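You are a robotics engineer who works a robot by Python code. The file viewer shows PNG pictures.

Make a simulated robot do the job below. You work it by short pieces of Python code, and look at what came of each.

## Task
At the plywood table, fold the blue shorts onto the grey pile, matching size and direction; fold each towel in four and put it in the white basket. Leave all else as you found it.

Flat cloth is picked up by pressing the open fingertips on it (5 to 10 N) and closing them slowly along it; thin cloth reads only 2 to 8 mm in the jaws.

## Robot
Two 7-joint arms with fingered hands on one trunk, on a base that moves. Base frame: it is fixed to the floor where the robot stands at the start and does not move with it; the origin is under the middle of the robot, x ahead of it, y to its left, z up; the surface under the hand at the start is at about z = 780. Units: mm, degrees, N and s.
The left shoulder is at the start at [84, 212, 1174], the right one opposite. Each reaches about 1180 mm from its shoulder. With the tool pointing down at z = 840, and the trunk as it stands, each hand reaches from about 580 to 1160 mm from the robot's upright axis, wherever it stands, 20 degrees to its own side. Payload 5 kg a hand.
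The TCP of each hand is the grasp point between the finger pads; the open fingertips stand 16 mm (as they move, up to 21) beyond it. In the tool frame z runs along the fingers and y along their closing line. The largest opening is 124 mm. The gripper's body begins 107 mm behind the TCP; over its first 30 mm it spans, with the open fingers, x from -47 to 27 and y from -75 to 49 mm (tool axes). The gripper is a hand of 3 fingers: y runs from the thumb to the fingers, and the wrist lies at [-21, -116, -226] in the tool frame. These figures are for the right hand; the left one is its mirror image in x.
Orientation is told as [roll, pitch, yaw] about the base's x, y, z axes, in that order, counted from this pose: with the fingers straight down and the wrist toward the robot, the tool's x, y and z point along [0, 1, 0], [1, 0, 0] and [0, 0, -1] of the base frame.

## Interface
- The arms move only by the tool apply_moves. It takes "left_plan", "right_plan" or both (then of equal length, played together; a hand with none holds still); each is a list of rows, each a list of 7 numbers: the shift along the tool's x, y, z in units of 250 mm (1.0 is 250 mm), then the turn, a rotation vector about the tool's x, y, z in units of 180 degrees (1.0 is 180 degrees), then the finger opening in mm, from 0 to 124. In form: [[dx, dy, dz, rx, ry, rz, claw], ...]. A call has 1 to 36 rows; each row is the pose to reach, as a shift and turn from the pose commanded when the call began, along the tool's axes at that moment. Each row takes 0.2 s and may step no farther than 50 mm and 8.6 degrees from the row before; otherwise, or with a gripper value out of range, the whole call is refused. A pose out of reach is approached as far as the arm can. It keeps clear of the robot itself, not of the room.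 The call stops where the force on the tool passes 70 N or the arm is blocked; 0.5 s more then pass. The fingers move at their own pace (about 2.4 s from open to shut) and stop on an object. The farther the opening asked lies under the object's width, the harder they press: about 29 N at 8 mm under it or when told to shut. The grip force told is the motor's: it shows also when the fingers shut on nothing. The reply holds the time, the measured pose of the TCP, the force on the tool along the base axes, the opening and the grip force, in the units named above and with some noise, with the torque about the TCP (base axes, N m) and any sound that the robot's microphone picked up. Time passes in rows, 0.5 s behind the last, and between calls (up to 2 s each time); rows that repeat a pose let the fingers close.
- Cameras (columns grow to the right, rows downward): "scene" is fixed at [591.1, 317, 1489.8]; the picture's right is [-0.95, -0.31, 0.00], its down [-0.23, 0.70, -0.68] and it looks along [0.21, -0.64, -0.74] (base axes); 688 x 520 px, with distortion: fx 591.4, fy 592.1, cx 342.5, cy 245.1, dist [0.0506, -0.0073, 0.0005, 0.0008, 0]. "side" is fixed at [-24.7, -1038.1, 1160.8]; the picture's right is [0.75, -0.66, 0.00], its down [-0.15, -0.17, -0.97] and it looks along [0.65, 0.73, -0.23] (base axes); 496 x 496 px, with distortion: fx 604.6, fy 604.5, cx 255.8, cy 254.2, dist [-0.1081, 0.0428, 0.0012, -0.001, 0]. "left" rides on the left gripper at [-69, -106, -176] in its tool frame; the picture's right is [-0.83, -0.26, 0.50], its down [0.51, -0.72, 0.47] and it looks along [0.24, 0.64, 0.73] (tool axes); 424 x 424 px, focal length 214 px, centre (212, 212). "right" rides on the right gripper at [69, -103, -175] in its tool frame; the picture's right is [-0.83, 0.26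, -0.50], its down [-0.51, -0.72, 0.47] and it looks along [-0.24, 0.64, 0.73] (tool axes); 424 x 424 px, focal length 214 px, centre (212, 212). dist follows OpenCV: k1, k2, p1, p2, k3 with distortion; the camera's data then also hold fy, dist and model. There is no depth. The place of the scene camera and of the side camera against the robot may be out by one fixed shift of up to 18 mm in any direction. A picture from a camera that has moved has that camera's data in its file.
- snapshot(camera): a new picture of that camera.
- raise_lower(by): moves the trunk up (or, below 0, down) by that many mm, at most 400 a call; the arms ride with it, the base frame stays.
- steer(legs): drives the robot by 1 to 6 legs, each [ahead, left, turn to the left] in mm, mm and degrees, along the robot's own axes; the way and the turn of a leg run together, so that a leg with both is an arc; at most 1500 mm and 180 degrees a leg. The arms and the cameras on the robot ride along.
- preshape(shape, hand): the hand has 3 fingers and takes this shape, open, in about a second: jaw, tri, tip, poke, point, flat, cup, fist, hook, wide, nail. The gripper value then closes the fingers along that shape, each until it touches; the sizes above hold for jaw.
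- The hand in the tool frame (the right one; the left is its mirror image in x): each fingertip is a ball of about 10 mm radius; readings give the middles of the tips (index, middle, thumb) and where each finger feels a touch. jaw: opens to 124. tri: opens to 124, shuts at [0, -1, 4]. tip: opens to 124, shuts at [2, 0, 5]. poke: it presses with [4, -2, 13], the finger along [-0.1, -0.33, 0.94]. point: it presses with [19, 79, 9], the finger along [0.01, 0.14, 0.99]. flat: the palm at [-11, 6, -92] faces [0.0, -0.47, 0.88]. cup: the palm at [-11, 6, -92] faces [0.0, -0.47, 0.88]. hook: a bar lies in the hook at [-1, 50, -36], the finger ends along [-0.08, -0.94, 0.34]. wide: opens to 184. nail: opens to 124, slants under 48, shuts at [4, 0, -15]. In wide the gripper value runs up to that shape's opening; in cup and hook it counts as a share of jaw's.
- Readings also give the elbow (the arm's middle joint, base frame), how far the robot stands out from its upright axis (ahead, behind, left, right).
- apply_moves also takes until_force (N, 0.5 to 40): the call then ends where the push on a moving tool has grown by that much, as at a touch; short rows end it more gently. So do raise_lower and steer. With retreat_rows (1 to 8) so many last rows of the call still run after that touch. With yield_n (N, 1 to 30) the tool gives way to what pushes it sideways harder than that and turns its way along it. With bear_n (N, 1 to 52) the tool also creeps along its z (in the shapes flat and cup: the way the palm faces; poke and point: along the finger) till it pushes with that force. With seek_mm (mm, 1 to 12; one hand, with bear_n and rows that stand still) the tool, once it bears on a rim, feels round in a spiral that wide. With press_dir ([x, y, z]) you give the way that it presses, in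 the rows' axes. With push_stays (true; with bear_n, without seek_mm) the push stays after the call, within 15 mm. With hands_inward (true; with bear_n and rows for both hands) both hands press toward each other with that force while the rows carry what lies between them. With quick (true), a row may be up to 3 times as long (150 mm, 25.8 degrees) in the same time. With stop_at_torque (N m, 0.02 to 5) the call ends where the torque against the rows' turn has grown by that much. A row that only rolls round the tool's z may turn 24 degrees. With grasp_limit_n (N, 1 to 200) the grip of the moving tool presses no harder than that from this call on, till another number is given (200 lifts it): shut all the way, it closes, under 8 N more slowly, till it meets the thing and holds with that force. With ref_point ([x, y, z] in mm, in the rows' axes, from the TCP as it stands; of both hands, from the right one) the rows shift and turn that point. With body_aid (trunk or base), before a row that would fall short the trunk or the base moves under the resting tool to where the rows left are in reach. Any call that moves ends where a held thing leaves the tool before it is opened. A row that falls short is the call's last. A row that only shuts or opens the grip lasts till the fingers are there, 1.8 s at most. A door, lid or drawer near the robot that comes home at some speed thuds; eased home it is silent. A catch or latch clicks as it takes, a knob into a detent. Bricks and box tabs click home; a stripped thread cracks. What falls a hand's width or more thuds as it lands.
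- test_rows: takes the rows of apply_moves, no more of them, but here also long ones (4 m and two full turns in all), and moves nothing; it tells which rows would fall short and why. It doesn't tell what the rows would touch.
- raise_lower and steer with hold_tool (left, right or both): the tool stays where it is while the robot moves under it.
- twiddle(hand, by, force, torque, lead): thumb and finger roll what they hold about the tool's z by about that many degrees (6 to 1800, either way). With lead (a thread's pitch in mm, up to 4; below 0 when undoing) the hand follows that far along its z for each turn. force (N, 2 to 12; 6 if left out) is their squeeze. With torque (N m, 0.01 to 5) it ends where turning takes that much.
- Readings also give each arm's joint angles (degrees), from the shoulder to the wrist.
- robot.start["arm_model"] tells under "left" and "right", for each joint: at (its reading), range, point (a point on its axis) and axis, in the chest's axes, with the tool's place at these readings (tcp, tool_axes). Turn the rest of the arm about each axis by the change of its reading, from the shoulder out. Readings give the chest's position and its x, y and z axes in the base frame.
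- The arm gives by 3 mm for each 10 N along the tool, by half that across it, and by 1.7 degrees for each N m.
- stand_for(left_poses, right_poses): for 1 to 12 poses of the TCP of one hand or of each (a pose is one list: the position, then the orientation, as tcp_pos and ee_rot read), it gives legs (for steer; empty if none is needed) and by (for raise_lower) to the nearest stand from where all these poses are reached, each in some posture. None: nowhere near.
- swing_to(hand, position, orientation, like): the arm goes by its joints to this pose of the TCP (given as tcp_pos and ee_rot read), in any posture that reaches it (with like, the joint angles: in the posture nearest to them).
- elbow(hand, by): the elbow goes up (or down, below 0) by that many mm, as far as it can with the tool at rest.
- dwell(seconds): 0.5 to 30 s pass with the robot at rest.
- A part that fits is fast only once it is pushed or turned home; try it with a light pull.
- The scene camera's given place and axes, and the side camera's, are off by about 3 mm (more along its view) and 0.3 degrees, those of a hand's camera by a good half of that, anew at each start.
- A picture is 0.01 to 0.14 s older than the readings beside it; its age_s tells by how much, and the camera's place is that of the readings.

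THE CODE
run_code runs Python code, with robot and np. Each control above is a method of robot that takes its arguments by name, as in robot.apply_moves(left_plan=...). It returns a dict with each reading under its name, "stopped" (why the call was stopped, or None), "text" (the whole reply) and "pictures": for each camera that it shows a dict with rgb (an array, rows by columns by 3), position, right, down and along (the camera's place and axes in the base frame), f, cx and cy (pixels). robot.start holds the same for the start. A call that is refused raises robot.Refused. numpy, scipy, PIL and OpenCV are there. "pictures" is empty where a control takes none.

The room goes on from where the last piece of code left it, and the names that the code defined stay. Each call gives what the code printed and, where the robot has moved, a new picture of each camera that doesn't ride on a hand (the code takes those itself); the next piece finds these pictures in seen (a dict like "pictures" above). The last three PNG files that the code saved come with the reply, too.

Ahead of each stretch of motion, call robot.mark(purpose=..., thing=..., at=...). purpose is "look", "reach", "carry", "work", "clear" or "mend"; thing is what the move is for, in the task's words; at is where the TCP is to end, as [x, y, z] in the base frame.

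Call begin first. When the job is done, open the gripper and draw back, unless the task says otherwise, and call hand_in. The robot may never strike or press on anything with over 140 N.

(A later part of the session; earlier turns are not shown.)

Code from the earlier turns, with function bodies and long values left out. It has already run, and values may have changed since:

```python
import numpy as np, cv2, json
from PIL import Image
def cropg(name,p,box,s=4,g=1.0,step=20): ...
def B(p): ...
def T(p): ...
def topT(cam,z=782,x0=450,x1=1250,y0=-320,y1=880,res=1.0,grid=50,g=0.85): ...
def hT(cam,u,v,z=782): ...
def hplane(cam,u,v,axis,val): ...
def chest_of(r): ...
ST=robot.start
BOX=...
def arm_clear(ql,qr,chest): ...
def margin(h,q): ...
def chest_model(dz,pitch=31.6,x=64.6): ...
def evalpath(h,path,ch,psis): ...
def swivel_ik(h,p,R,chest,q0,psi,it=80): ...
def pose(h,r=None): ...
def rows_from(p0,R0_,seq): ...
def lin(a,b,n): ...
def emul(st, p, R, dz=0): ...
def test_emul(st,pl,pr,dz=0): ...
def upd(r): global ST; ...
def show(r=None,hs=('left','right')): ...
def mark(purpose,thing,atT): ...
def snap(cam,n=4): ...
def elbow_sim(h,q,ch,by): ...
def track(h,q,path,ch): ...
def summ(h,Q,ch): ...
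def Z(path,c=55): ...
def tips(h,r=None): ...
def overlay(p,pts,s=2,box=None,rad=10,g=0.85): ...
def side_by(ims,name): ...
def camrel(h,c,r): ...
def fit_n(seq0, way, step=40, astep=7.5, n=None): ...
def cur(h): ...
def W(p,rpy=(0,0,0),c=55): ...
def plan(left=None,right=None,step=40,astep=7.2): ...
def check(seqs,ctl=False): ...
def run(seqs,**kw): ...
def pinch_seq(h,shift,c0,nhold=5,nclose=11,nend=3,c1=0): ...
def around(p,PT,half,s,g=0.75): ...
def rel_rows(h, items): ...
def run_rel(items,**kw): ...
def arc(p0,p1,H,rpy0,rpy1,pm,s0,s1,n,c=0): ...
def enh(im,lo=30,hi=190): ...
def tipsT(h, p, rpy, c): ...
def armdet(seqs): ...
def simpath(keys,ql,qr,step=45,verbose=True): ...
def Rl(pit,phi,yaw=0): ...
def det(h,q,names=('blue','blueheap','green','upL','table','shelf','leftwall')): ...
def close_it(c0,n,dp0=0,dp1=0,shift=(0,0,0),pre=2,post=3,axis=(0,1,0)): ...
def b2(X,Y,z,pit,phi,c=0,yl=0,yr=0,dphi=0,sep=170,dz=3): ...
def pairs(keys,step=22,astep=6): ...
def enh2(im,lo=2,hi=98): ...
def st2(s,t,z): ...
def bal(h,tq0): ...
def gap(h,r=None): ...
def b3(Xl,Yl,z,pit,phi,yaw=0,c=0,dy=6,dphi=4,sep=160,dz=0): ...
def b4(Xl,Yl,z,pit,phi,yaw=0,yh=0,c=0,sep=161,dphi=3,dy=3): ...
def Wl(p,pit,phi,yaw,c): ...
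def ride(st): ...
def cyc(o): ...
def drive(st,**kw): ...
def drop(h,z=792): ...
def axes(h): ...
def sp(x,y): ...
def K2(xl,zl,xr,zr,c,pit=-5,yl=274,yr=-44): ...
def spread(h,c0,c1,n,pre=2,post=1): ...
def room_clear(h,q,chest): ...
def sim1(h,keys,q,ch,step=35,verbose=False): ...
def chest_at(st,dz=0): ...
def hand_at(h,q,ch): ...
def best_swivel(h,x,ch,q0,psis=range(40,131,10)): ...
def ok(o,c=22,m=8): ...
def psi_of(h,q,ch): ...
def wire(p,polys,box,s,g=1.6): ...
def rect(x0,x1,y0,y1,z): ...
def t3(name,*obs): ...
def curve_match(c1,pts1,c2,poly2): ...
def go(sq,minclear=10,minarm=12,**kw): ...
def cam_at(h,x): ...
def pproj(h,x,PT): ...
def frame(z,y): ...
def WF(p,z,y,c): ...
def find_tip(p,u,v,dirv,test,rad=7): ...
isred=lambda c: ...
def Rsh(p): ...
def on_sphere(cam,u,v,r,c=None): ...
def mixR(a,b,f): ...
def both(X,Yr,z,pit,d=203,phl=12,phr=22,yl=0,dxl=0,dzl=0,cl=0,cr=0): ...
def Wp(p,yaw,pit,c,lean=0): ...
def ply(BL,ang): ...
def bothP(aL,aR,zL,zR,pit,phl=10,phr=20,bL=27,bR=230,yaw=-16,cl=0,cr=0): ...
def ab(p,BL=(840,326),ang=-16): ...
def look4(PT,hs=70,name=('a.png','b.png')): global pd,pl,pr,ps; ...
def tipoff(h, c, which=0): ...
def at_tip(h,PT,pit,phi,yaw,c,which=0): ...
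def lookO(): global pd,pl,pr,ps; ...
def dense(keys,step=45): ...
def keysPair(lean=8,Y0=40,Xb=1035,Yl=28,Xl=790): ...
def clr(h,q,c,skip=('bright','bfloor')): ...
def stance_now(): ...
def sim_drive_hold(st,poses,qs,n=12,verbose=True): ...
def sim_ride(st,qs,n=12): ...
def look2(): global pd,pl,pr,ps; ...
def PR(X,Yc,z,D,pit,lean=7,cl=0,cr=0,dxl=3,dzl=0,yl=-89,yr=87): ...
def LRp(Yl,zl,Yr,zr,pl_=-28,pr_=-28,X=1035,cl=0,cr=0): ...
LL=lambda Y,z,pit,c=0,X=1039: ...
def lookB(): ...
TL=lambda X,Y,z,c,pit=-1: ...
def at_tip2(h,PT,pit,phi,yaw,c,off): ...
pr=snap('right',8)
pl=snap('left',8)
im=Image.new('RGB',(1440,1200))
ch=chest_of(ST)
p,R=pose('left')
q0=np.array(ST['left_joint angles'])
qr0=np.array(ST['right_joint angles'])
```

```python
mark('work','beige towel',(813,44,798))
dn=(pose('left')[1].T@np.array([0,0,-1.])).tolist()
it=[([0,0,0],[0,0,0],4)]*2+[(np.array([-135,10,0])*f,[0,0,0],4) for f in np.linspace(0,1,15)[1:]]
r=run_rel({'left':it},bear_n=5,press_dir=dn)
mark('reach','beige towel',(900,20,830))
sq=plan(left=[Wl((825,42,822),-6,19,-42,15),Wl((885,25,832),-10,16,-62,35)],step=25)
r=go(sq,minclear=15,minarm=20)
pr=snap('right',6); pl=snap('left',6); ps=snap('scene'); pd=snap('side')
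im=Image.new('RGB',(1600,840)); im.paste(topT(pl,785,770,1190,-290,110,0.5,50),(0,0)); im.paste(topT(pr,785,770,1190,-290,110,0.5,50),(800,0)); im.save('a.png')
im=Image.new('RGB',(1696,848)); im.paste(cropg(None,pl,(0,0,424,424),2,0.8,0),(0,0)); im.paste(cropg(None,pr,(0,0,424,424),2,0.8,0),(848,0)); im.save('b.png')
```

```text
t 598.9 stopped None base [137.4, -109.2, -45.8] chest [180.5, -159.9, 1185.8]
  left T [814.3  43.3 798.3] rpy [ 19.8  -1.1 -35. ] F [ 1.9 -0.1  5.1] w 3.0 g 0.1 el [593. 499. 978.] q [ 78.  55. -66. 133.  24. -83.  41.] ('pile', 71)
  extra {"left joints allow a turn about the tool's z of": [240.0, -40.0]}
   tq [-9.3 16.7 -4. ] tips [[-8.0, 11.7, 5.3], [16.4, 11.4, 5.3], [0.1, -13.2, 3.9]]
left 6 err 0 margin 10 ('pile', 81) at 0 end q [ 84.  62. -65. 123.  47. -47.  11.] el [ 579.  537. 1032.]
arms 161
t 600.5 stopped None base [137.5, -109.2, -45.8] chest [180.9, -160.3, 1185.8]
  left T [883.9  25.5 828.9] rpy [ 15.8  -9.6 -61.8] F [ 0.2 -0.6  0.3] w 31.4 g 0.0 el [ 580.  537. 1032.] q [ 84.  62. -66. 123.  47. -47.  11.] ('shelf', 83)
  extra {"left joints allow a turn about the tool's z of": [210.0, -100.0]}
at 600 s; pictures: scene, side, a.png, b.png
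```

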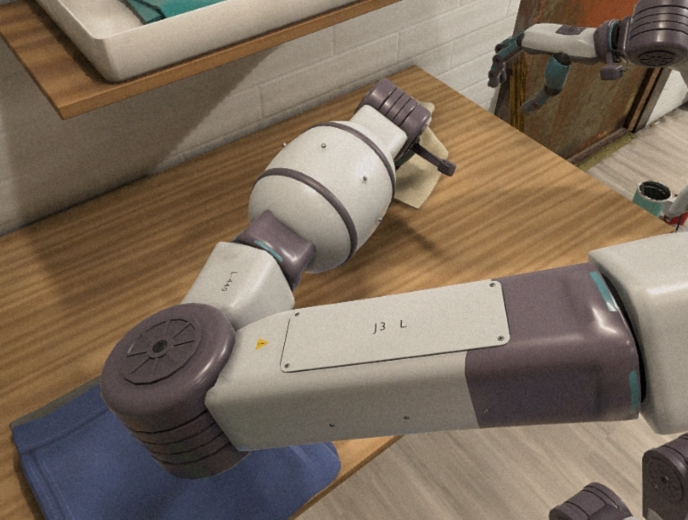

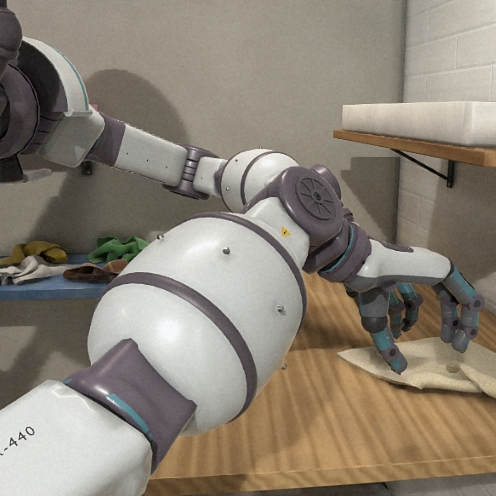

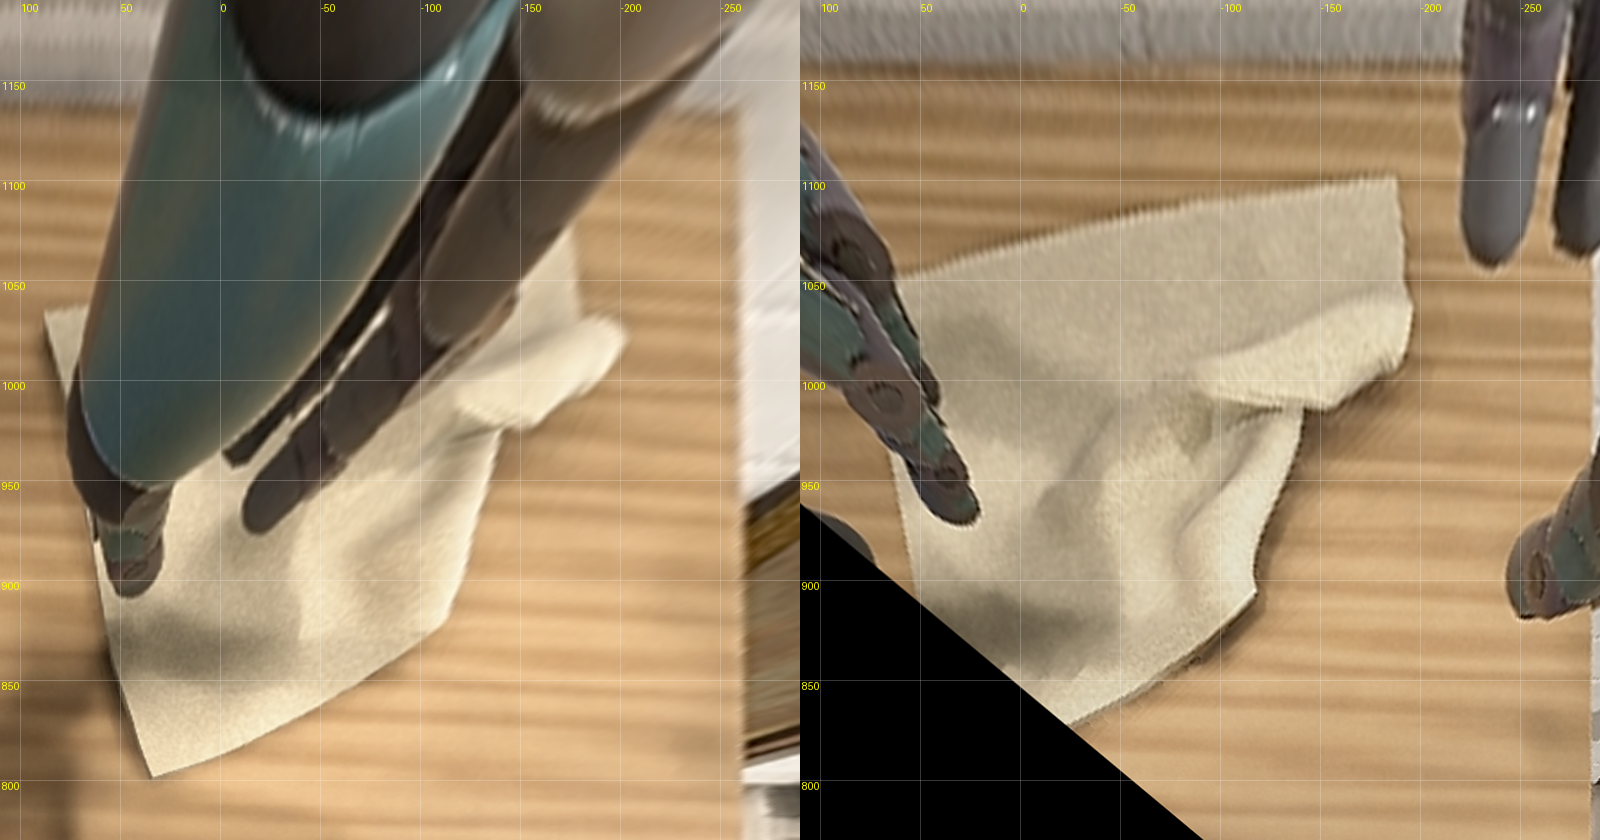

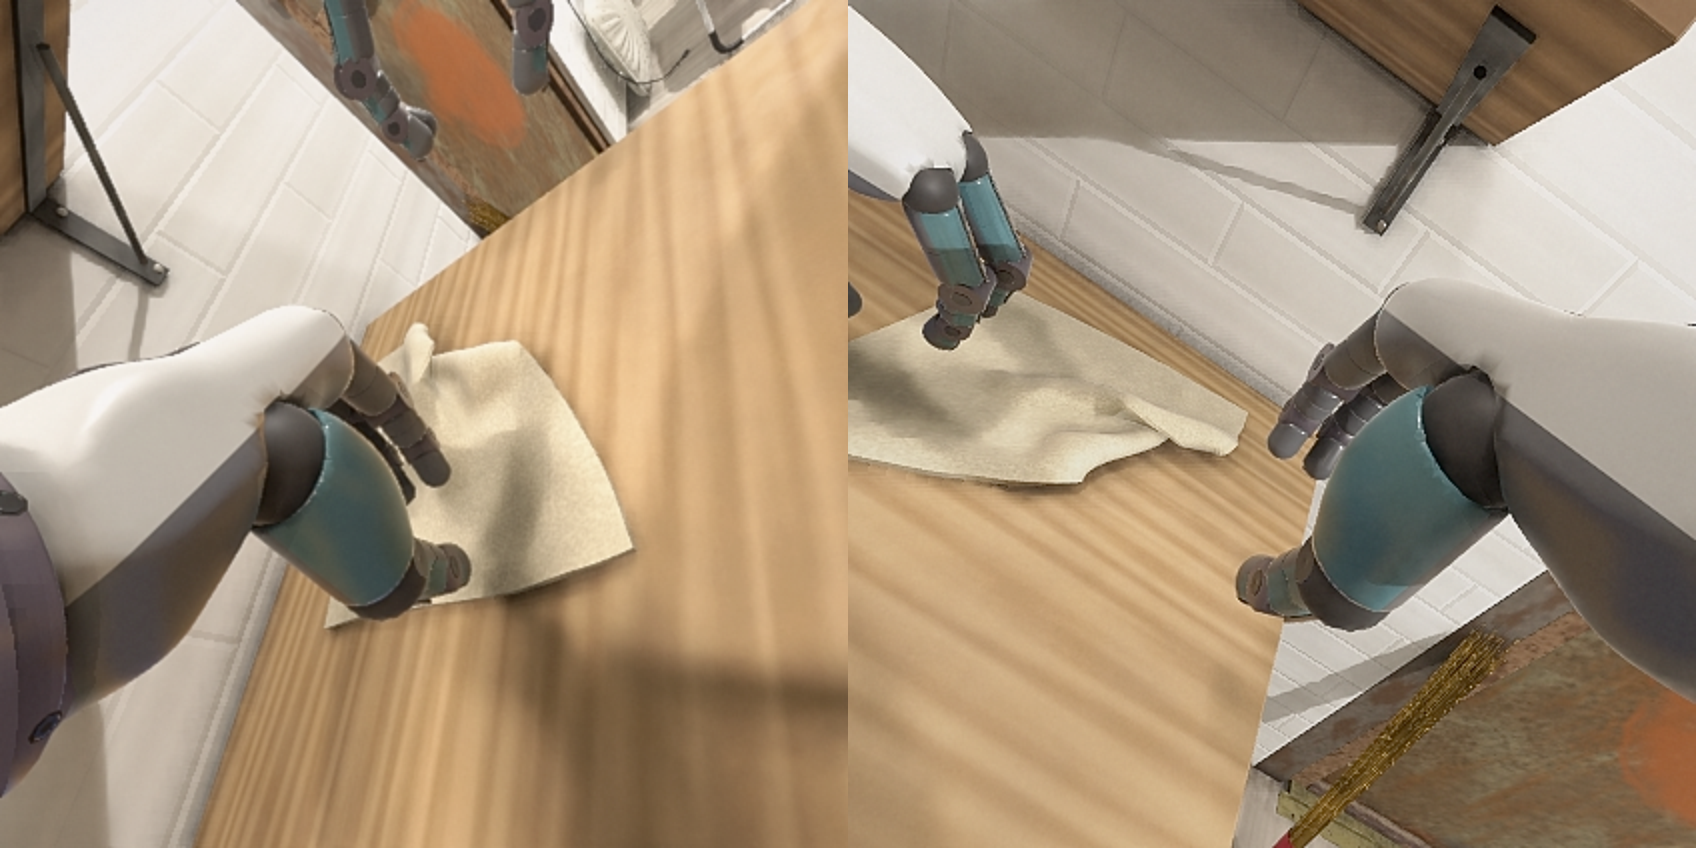

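```python
ch=chest_of(ST)
Dl=hT(pl,326/2,628/2,783); Al=hT(pl,633/2,549/2,783); Cr=hT(pr,(1247-848)/2,412/2,783); print('D',Dl,'A',Al,'C',Cr)
ql0=np.array(ST['left_joint angles']); qr0=np.array(ST['right_joint angles'])
for yl,phl,yr,phr in ((8,-8,8,14),(-5,-10,10,16),(-15,-10,15,16)):
    print(yl,phl,yr,phr)
    keys=[(cur('left'),cur('right')),(Wl((965,55,820),-10,0,-20,40),Wl((980,-190,830),-14,10,8,40)),(Wl((1005,60,810),-3,phl,yl,40),Wl((1068,-166,810),-3,phr,yr,40)),(Wl((1008,60,798),-2,phl,yl,40),Wl((1071,-166,798),-2,phr,yr,40)),(Wl((980,60,825),-15,phl,yl,0),Wl((1020,-166,825),-15,phr,yr,0))]
    QL,QR=simpath(keys,ql0,qr0,step=25,verbose=False)
    print('   ',[clr('left',x,ch)[0][0]+str(clr('left',x,ch)[1]) for x in QL],[clr('right',x,ch)[0][:3]+str(clr('right',x,ch)[1]) for x in QR])
```

```text
D [1032.8   88.4  783. ] A [802.2  34.2 783. ] C [1104.2 -187.6  783. ]
8 -8 8 14
 L 0 margin 21 ('shelf', 27) at 5 end q [ 75.  51. -55. 117.  16. -77.  78.] el [599. 477. 954.]
 R 0 margin 16 ('br3', 18) at 5 end q [ 82.  31. -55.  96.  39. -53.  39.] el [ 511. -517.  918.]
 arms 103 keys [0, 3, 5, 7, 9]
    ['s84', 's75', 's63', 's50', 's38', 's27', 's30', 's34', 'p48', 'p46'] ['she102', 'she104', 'she89', 'she62', 'she33', 'br318', 'br321', 'br323', 'she42', 'she53']
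-5 -10 10 16
 L 0 margin 21 ('shelf', 25) at 5 end q [ 74.  55. -53. 116.  24. -62.  67.] el [579. 507. 971.]
 R 0 margin 16 ('br3', 26) at 5 end q [ 82.  31. -54.  94.  44. -50.  35.] el [ 509. -520.  920.]
 arms 149 keys [0, 3, 5, 7, 9]
    ['s84', 's75', 's63', 's50', 's34', 's25', 's30', 's34', 's46', 'p63'] ['she102', 'she104', 'she89', 'she62', 'she35', 'br326', 'br329', 'br331', 'she47', 'she57']
-15 -10 15 16
 L 0 margin 21 ('shelf', 24) at 5 end q [ 75.  58. -53. 114.  33. -52.  56.] el [573. 520. 985.]
 R 0 margin 16 ('br3', 31) at 5 end q [ 83.  32. -55.  93.  51. -48.  27.] el [ 512. -525.  928.]
 arms 151 keys [0, 3, 5, 7, 9]
    ['s84', 's75', 's63', 's50', 's31', 's24', 's28', 's33', 's41', 's60'] ['she102', 'she104', 'she89', 'she62', 'she36', 'br331', 'br334', 'br336', 'she51', 'she59']
at 600 s; pictures: none, as the robot has not moved
```

```python
mark('reach','beige towel',(1062,-166,812))
keys=[(Wl((945,45,825),-10,3,-22,36),Wl((965,-200,838),-16,9,7,42)),(Wl((995,52,811),-6,-6,12,36),Wl((1052,-168,815),-8,14,5,34))]
sq=pairs(keys,25,6.5)
r=go(sq,minclear=15,minarm=20)
pr=snap('right',6); pl=snap('left',6)
im=Image.new('RGB',(1500,1500)); im.paste(topT(pl,783,930,1080,-20,130,0.2,20),(0,0)); im.paste(topT(pr,783,990,1140,-240,-90,0.2,20),(750,0))
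im.paste(cropg(None,pl,(140,170,290,320),5,0.8,20),(0,750)); im.paste(cropg(None,pr,(130,170,280,320),5,0.8,20),(750,750)); im.save('a.png')
print(T(tips('left')),T(tips('right')))
```

```text
left 13 err 0 margin 21 ('pile', 39) at 12 end q [ 78.  46. -54. 110.  24. -84.  75.] el [625. 442. 947.]
right 13 err 0 margin 19 ('shelf', 36) at 11 end q [ 85.  26. -55.  87.  42. -58.  37.] el [ 546. -487.  929.]
arms 78
t 603.6 stopped None base [137.5, -109.2, -45.8] chest [180.9, -160.4, 1185.8]
  left T [995.7  51.2 810.8] rpy [-5.9 -5.8 12.1] F [1.  1.  2.1] w 33.3 g 0.0 el [626. 441. 947.] q [ 78.  45. -54. 110.  24. -84.  75.] ('shelf', 38)
  right T [1051.9 -167.9  814.7] rpy [14.1 -7.8  5.1] F [ 0.3 -0.   0.2] w 34.8 g 0.1 el [ 545. -485.  928.] q [ 85.  26. -54.  87.  43. -58.  37.] ('shelf', 36)
  extra {"left joints allow a turn about the tool's z of": [240.0, -100.0], "right joints allow a turn about the tool's z of": [170.0, -130.0]}
[[1024.4   47.9  809.7]
 [1019.5   70.9  806.8]
 [ 968.4   45.9  804.7]] [[1078.1 -156.8  815.7]
 [1080.3 -180.   810.2]
 [1025.4 -169.8  807.4]]
at 604 s; pictures: scene, side, a.png
```

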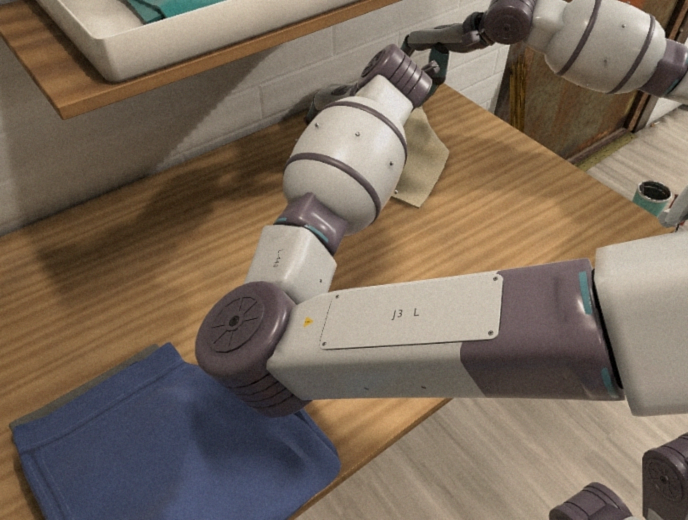

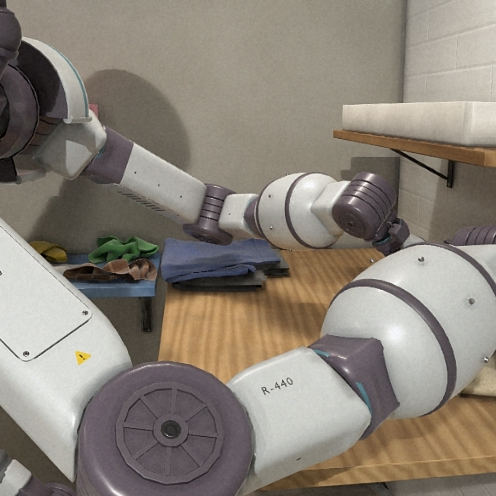

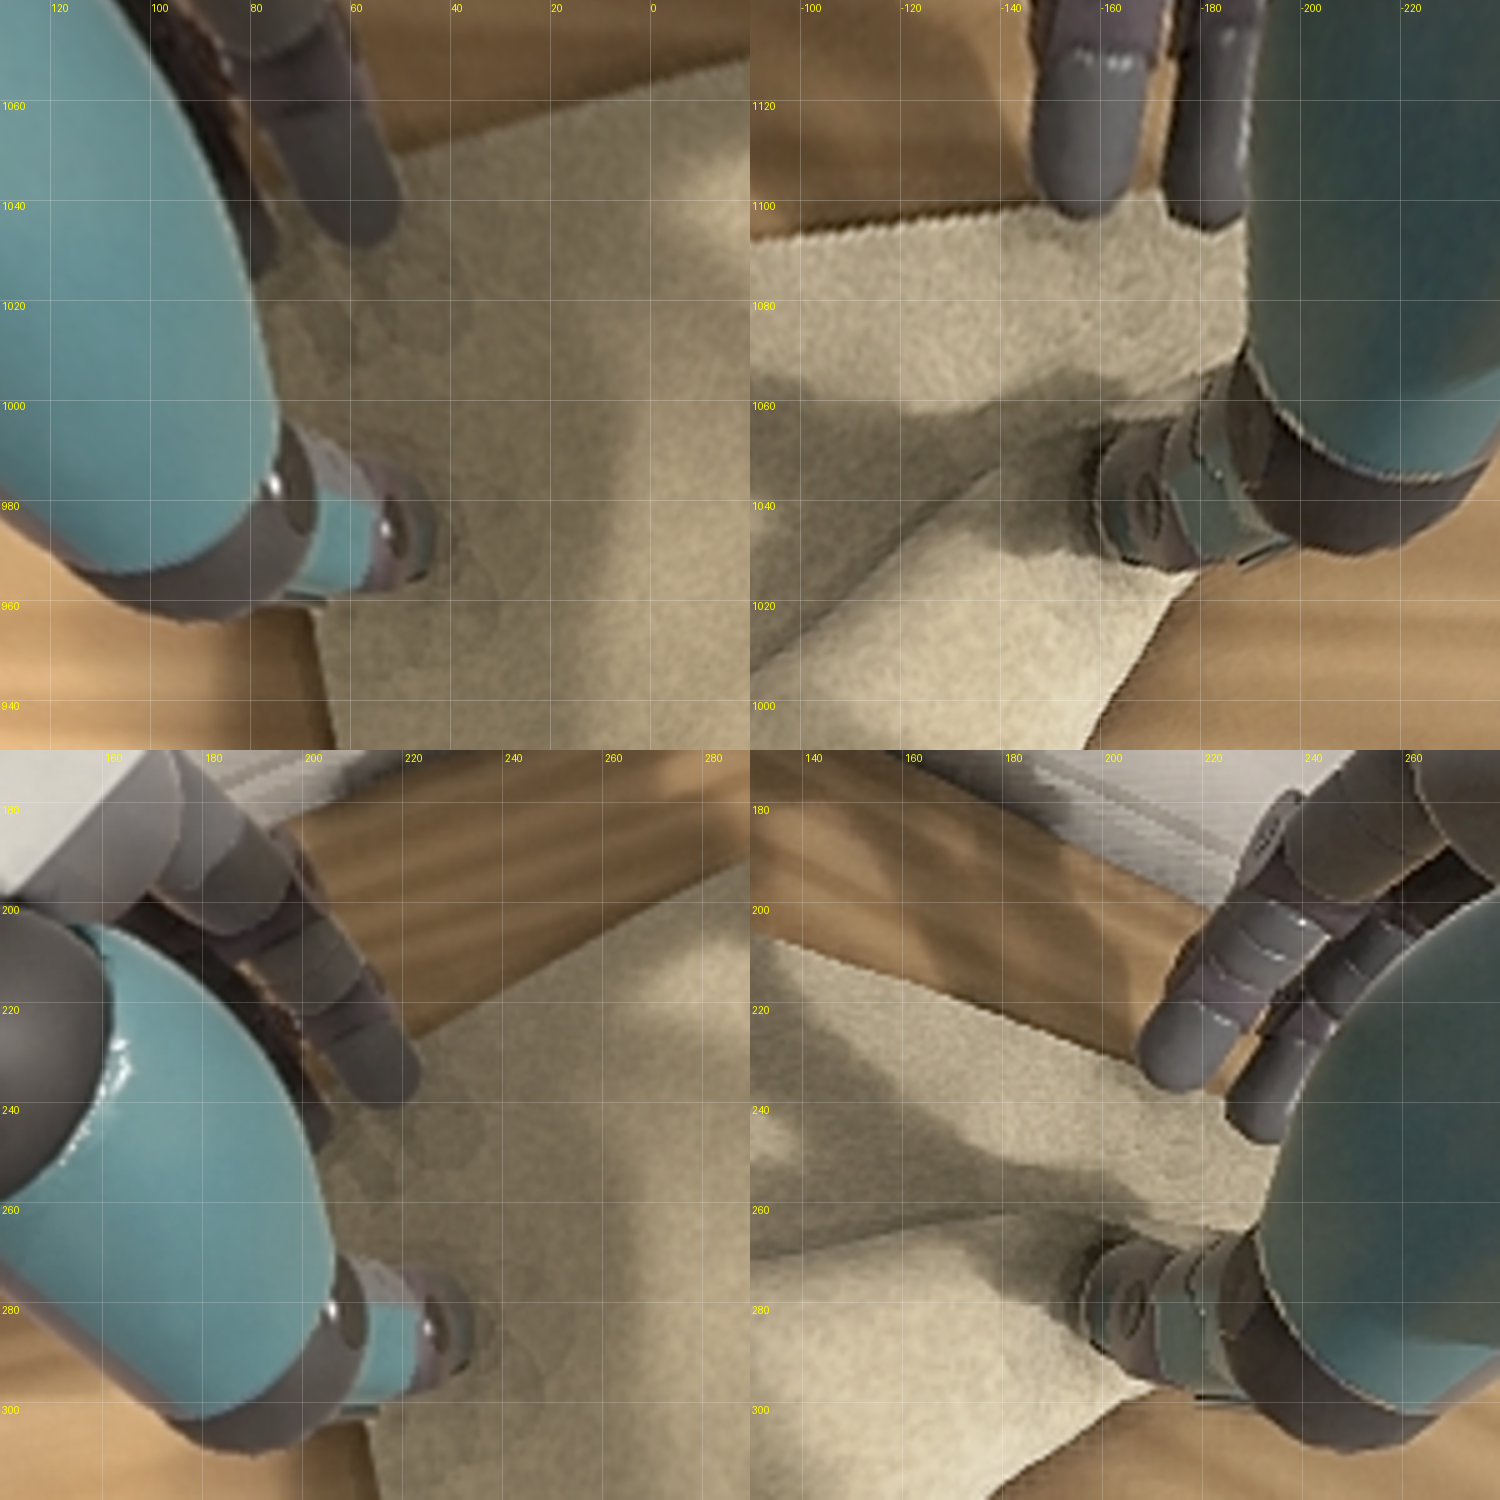

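```python
look2()
print(pose('left'),pose('right'))
print(tips('left'),tips('right'))
import inspect
```

```text
(array([ 845. , -529.2,  810.8]), array([[ 0.4,  0.9,  0.1],
       [ 0.9, -0.4, -0.1],
       [-0.1,  0.1, -1. ]])) (array([ 765.4, -740.9,  814.7]), array([[ 0.5,  0.9,  0.2],
       [ 0.9, -0.5,  0.1],
       [ 0.2,  0.1, -1. ]]))
[[ 866.6 -548.4  809.7]
 [ 875.7 -526.7  806.8]
 [ 819.6 -517.9  804.7]] [[ 793.2 -746.8  815.7]
 [ 781.7 -767.1  810.2]
 [ 742.6 -727.2  807.4]]
at 604 s; pictures: b.png
```

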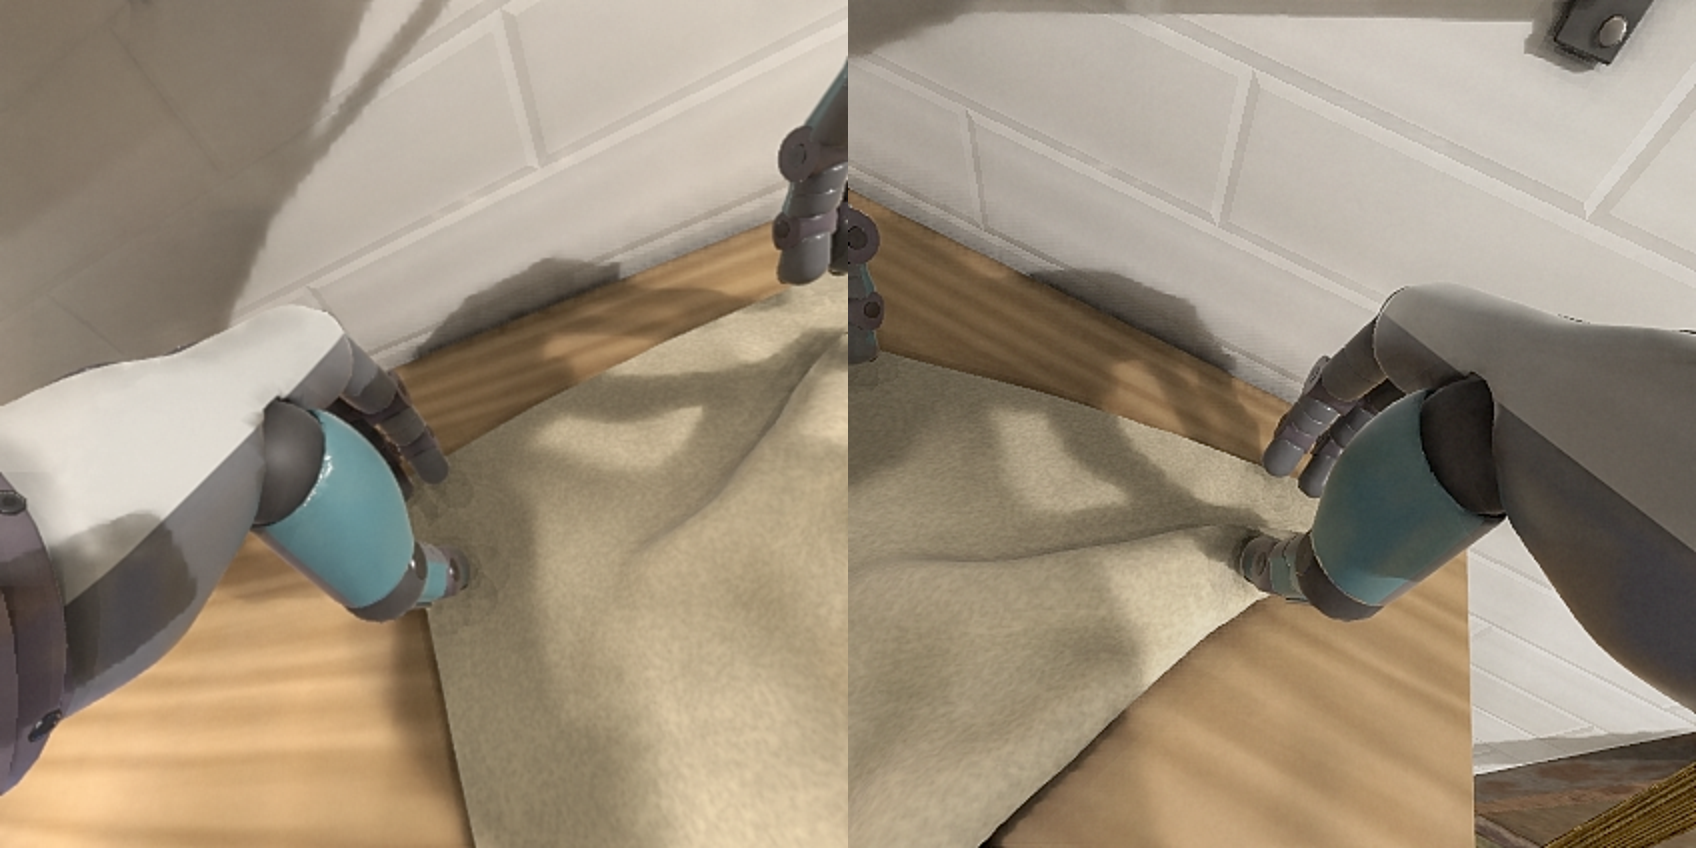

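```python
w=Wl((1010,53,800),-2,-6,12,36)
print(w)
sq=pairs([(Wl((1010,53,802),-2,-6,12,36),Wl((1068,-163,803),-3.5,13,5,32))])
print(type(sq),{k:len(v) for k,v in sq.items()})
print(check(sq))
print(close_it(36,8))
print([T(t).round() for t in tips('left')],[T(t).round() for t in tips('right')])
import dis
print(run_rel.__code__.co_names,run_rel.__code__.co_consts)
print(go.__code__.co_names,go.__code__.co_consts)
print(ST.keys())
print(BOX)
```

```text
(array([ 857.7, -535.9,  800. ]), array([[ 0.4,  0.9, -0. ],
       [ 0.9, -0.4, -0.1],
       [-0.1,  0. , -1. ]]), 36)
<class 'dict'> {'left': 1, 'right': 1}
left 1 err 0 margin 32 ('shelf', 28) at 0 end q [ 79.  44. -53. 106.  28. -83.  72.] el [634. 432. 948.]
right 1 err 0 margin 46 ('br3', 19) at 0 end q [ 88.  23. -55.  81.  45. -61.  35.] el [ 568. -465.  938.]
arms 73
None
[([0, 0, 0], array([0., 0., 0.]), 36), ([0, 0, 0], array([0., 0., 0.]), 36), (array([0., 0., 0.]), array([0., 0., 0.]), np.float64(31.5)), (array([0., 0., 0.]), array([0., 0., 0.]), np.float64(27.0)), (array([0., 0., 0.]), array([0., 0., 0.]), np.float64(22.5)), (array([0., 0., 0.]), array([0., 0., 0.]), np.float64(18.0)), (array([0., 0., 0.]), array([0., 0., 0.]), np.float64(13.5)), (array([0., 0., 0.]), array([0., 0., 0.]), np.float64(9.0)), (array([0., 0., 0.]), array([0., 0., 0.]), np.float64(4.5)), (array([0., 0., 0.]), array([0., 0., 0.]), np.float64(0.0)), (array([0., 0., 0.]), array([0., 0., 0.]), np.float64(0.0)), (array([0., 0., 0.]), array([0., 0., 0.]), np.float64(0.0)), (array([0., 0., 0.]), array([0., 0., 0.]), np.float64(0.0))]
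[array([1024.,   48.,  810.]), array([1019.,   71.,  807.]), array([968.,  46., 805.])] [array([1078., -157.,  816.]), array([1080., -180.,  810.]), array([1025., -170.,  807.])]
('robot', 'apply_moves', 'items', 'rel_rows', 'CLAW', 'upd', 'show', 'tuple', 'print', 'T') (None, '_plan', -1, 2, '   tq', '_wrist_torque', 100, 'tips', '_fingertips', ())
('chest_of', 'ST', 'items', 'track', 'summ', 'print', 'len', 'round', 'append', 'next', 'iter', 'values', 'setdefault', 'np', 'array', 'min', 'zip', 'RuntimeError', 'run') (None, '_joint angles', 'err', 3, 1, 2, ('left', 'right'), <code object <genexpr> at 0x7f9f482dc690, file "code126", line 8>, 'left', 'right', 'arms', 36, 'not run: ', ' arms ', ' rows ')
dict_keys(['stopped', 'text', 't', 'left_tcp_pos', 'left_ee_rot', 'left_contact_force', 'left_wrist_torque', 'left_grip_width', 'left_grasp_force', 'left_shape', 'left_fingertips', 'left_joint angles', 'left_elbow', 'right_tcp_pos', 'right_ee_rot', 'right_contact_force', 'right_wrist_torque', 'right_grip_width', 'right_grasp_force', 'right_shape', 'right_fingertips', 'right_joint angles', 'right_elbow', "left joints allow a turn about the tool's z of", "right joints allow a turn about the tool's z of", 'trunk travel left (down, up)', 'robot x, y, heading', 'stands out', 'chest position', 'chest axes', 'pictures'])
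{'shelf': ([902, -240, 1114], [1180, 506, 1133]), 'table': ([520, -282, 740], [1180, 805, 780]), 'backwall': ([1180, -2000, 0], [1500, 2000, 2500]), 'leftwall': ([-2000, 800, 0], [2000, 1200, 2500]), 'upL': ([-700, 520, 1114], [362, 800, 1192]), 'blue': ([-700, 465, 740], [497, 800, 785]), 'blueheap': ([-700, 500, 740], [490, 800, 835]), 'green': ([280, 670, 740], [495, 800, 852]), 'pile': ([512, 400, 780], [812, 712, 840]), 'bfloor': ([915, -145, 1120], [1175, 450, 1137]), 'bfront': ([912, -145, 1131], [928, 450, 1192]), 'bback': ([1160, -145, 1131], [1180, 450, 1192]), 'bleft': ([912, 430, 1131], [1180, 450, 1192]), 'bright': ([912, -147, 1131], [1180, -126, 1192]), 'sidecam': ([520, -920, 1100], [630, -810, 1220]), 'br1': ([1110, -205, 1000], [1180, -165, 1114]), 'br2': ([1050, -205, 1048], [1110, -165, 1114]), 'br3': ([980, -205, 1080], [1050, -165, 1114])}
at 604 s; pictures: none, as the robot has not moved
```

```python
mark('reach','beige towel, back corners',(1040,-55,799))
sq=pairs([(Wl((1006,52,808),-3,-6,12,36),Wl((1064,-164,810),-4.5,13,5,33)),
          (Wl((1010,53,801),-2,-6,12,36),Wl((1068,-163,802),-3.5,13,5,32))])
go(sq)
print([T(t).round() for t in tips('left')],[T(t).round() for t in tips('right')])
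print(ST['left_contact_force'],ST['right_contact_force'])
look2()
```

```text
left 2 err 0 margin 31 ('shelf', 27) at 0 end q [ 79.  44. -53. 106.  28. -83.  72.] el [633. 432. 948.]
right 2 err 0 margin 45 ('br3', 19) at 0 end q [ 87.  22. -55.  81.  45. -61.  35.] el [ 568. -464.  938.]
arms 73
t 604.7 stopped None base [137.4, -109.2, -45.8] chest [180.5, -159.8, 1185.8]
  left T [1009.4   53.3  802. ] rpy [-6.2 -2.3 12. ] F [1.1 0.9 2.2] w 33.3 g 0.1 el [632. 433. 947.] q [ 79.  44. -53. 106.  28. -83.  72.] ('shelf', 29)
  right T [1067.3 -162.4  803.3] rpy [12.8 -3.8  5. ] F [ 0.  -0.2  3.1] w 32.6 g 0.1 el [ 567. -467.  941.] q [ 88.  23. -56.  81.  45. -60.  35.] ('br3', 20)
  extra {"left joints allow a turn about the tool's z of": [230.0, -100.0], "right joints allow a turn about the tool's z of": [130.0, -100.0]}
[array([1038.,   50.,  799.]), array([1033.,   73.,  796.]), array([982.,  48., 798.])] [array([1092., -152.,  802.]), array([1095., -174.,  796.]), array([1042., -163.,  798.])]
[1.4, 0.1, 2.2] [-0.1, -0.2, 3.1]
at 605 s; pictures: scene, side, b.png
```

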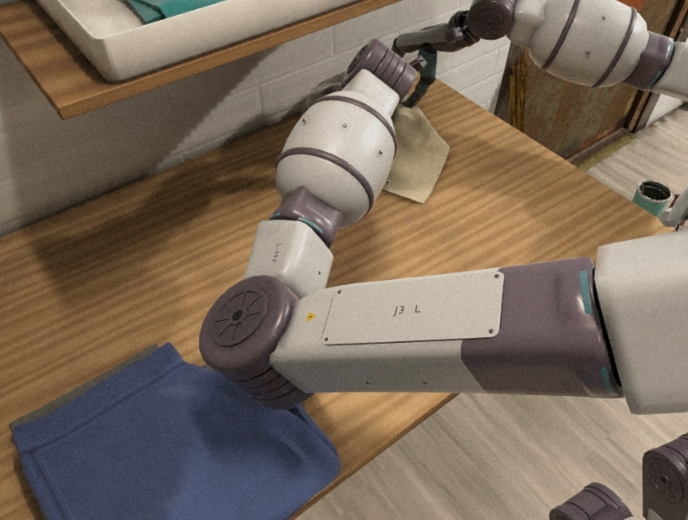

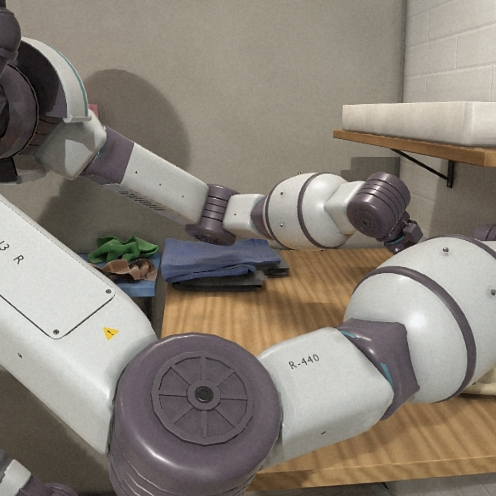

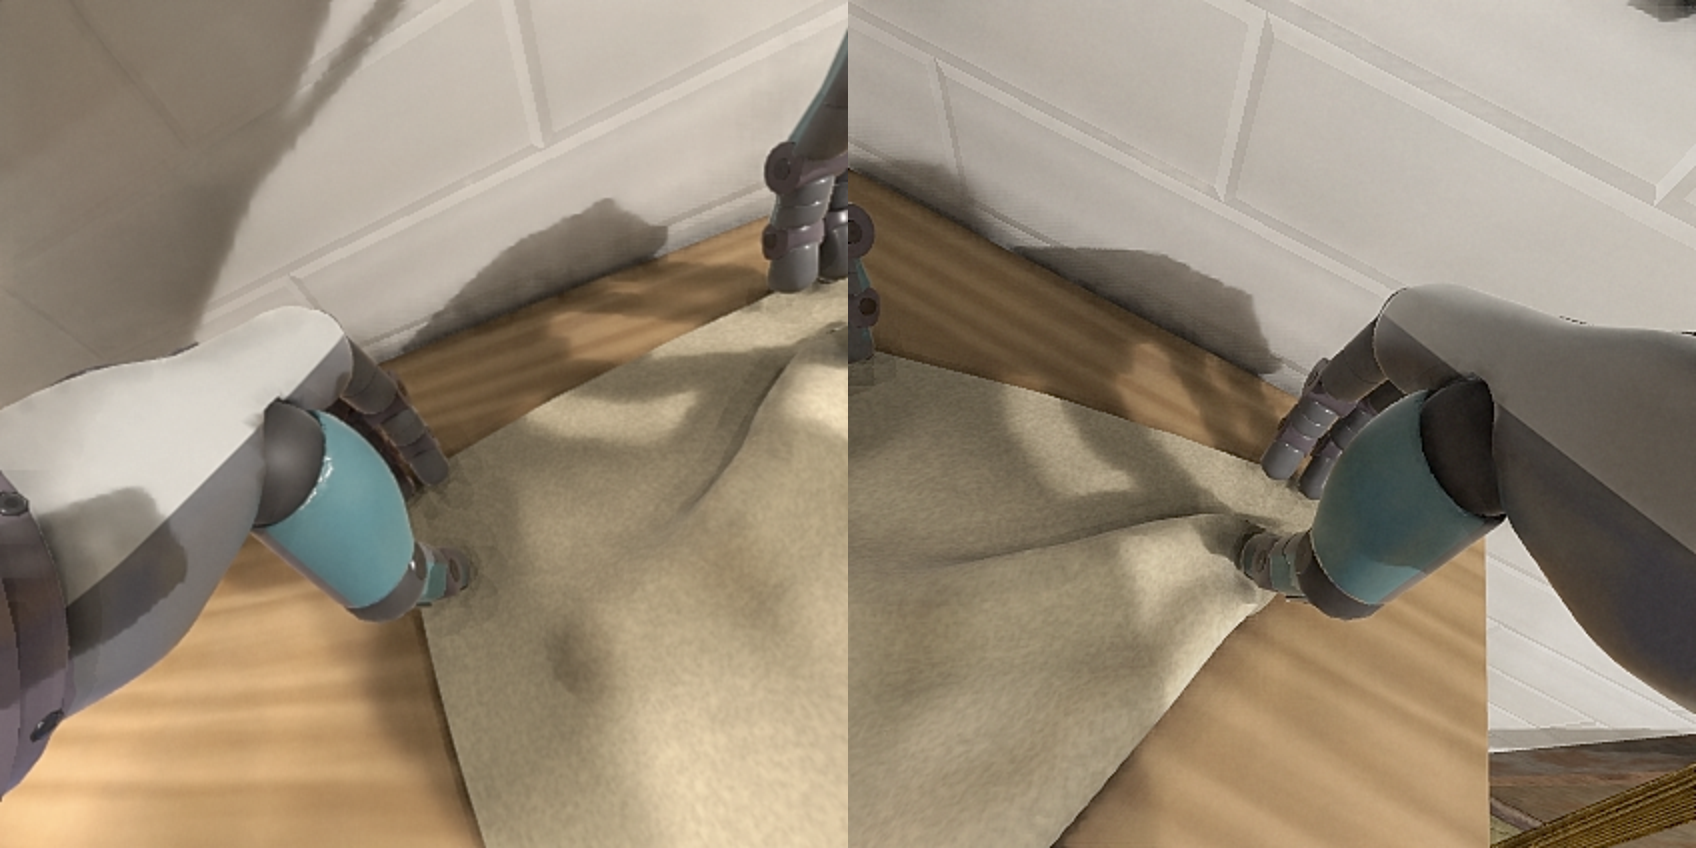

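```python
mark('work','beige towel, pinch back corners',(1040,-55,797))
run_rel({'left':close_it(36,9,pre=3),'right':close_it(32,9,pre=3)},bear_n=8)
print('gaps',gap('left'),gap('right'))
look2()
```

```text
t 609.5 stopped None base [137.4, -109.2, -45.8] chest [179.4, -159.0, 1186.0]
  left T [1010.3   52.   794.4] rpy [-6.3 -2.5 12. ] F [ 1.1 -0.6  8.8] w 5.2 g 28.6 el [631. 431. 942.] q [ 78.  44. -53. 105.  27. -82.  72.] ('pile', 35)
  right T [1068.2 -160.2  800. ] rpy [12.8 -4.2  5.1] F [1.5 1.4 8.9] w 4.4 g 29.0 el [ 567. -465.  938.] q [ 88.  22. -56.  81.  44. -60.  35.] ('br3', 22)
  extra {'left_mean force': [1.77, -0.12, 6.26], 'right_mean force': [0.72, -0.58, 7.02], "left joints allow a turn about the tool's z of": [230.0, -100.0], "right joints allow a turn about the tool's z of": [130.0, -100.0]}
   tq [-13.6  36.9 -16. ] tips [[-7.2, 12.2, 4.1], [15.5, 9.1, 2.5], [-0.3, -8.4, 1.3]]
   tq [-1.1  1.6 10. ] tips [[9.4, 8.1, 3.9], [-16.2, 11.5, 4.0], [1.0, -1.9, 0.4]]
gaps [20.6 17.5] [10.  13.4]
at 610 s; pictures: scene, side, b.png
```

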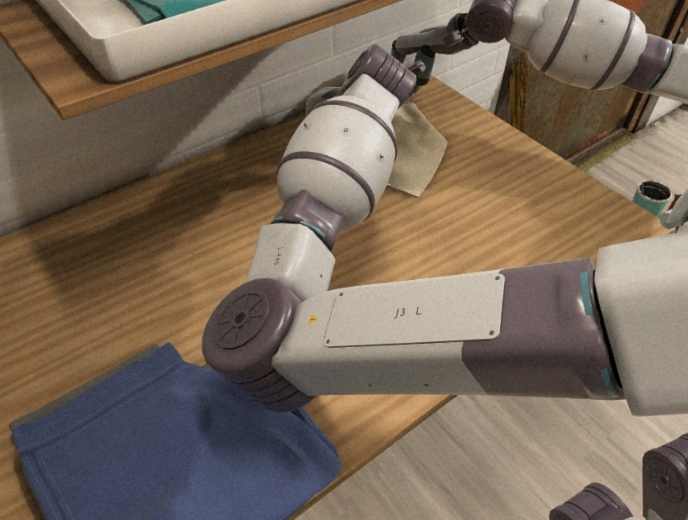

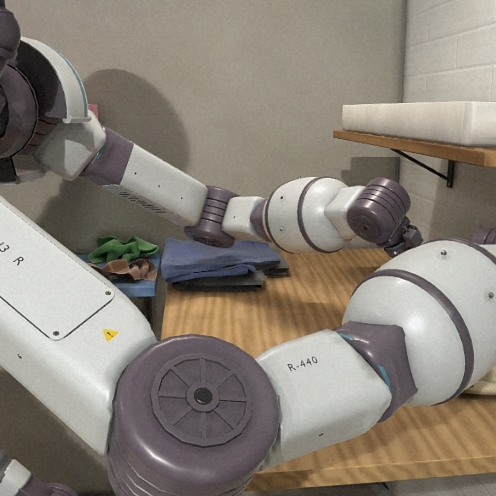

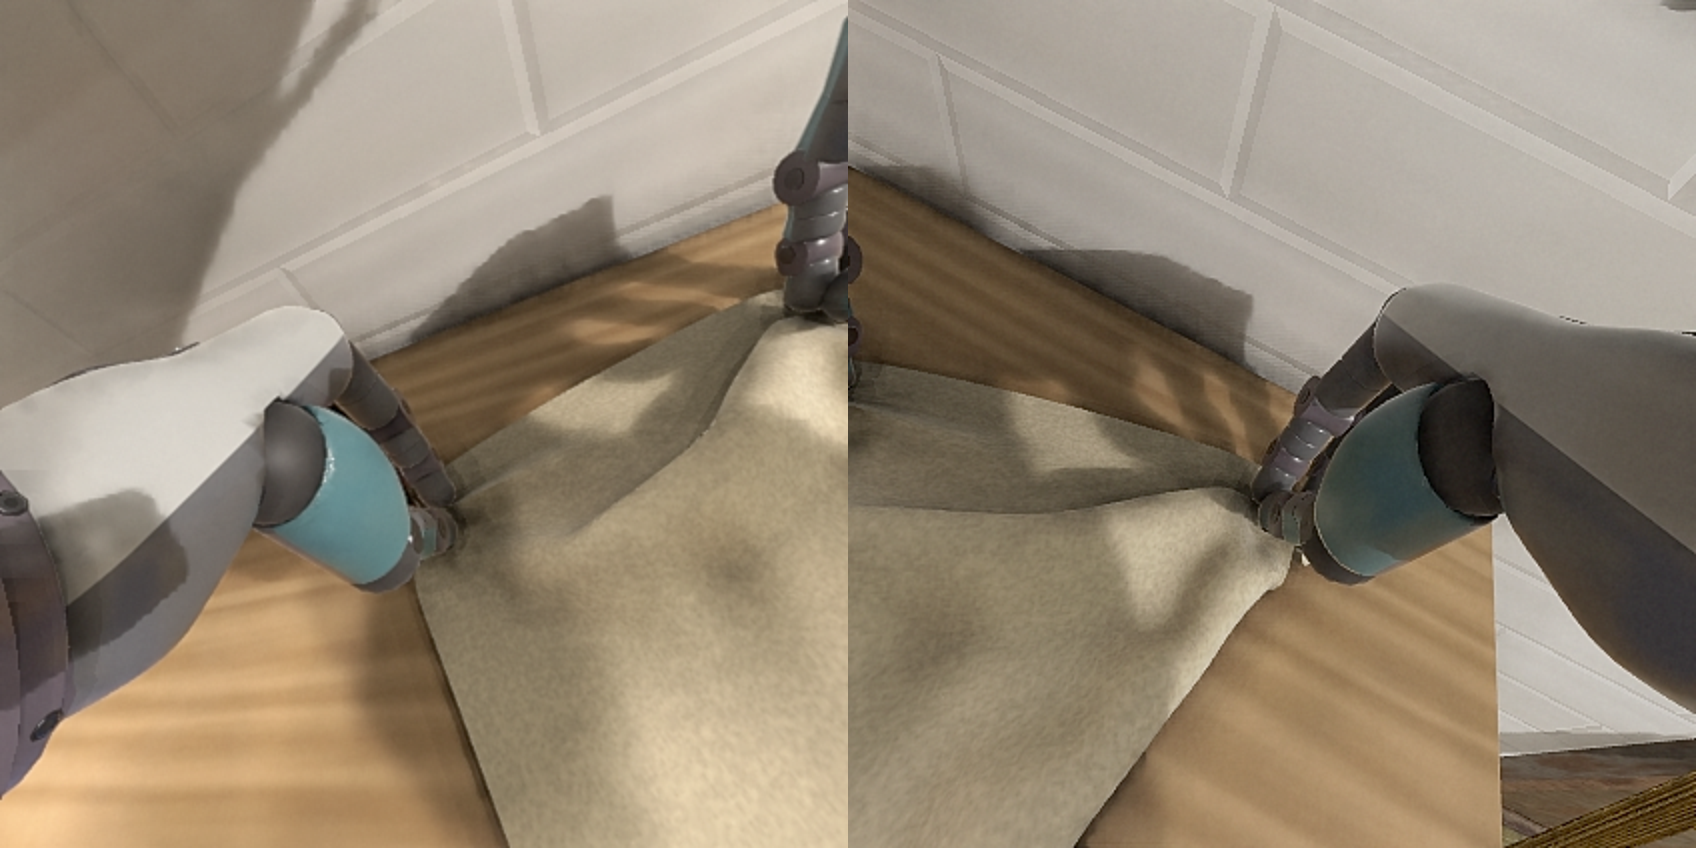

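```python
from PIL import Image
def crop(p,box,s):
    im=Image.fromarray(p['rgb']).crop(box); return im.resize((im.width*s,im.height*s),Image.BICUBIC)
pl=snap('left',6); pr=snap('right',6)
a=crop(pl,(324,90,424,220),7); b=crop(pr,(150,200,280,330),7)
im=Image.new('RGB',(a.width+b.width,max(a.height,b.height))); im.paste(a,(0,0)); im.paste(b,(a.width,0)); im.save('c.png')
print(ST['text'])
```

```text
t: 609.5
left_tcp_pos: [857.4, -536.9, 794.4]
left_ee_rot: [-6.3, -2.5, -23.0]
left_contact_force: [0.6, -1.1, 8.8]
left_mean force: [1.77, -0.12, 6.26]
left_wrist_torque: [0.1, 0.38, -0.16]
left_grip_width: 5.2
left_grasp_force: 28.6
left_shape: jaw
left_fingertips: [[-7.2, 12.2, 4.1], [15.5, 9.1, 2.5], [-0.3, -8.4, 1.3]]
left_joint angles: [78.4, 44.1, -52.8, 105.4, 26.8, -82.3, 72.4]
left_elbow: [764.1, -9.1, 942.0]
right_tcp_pos: [783.1, -743.9, 800.0]
right_ee_rot: [12.8, -4.2, -29.9]
right_contact_force: [2.0, 0.3, 8.9]
right_mean force: [0.72, -0.58, 7.02]
right_wrist_torque: [0.0, 0.02, 0.1]
right_grip_width: 4.4
right_grasp_force: 29.0
right_shape: jaw
right_fingertips: [[9.4, 8.1, 3.9], [-16.2, 11.5, 4.0], [1.0, -1.9, 0.4]]
right_joint angles: [87.5, 22.5, -56.1, 80.7, 44.4, -59.9, 35.0]
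right_elbow: [197.9, -706.0, 938.0]
left joints allow a turn about the tool's z of: [230.0, -100.0]
right joints allow a turn about the tool's z of: [130.0, -100.0]
trunk travel left (down, up): [-369.0, 194.0]
robot x, y, heading: [137.4, -109.2, -45.8]
stands out: [970.0, 280.0, 620.0, 460.0]
chest position: [179.4, -159.0, 1186.0]
chest axes: [[0.594, -0.6122, -0.5218], [0.7178, 0.6963, 0.0002], [0.3633, -0.3746, 0.853]]
at 610 s; pictures: c.png
```

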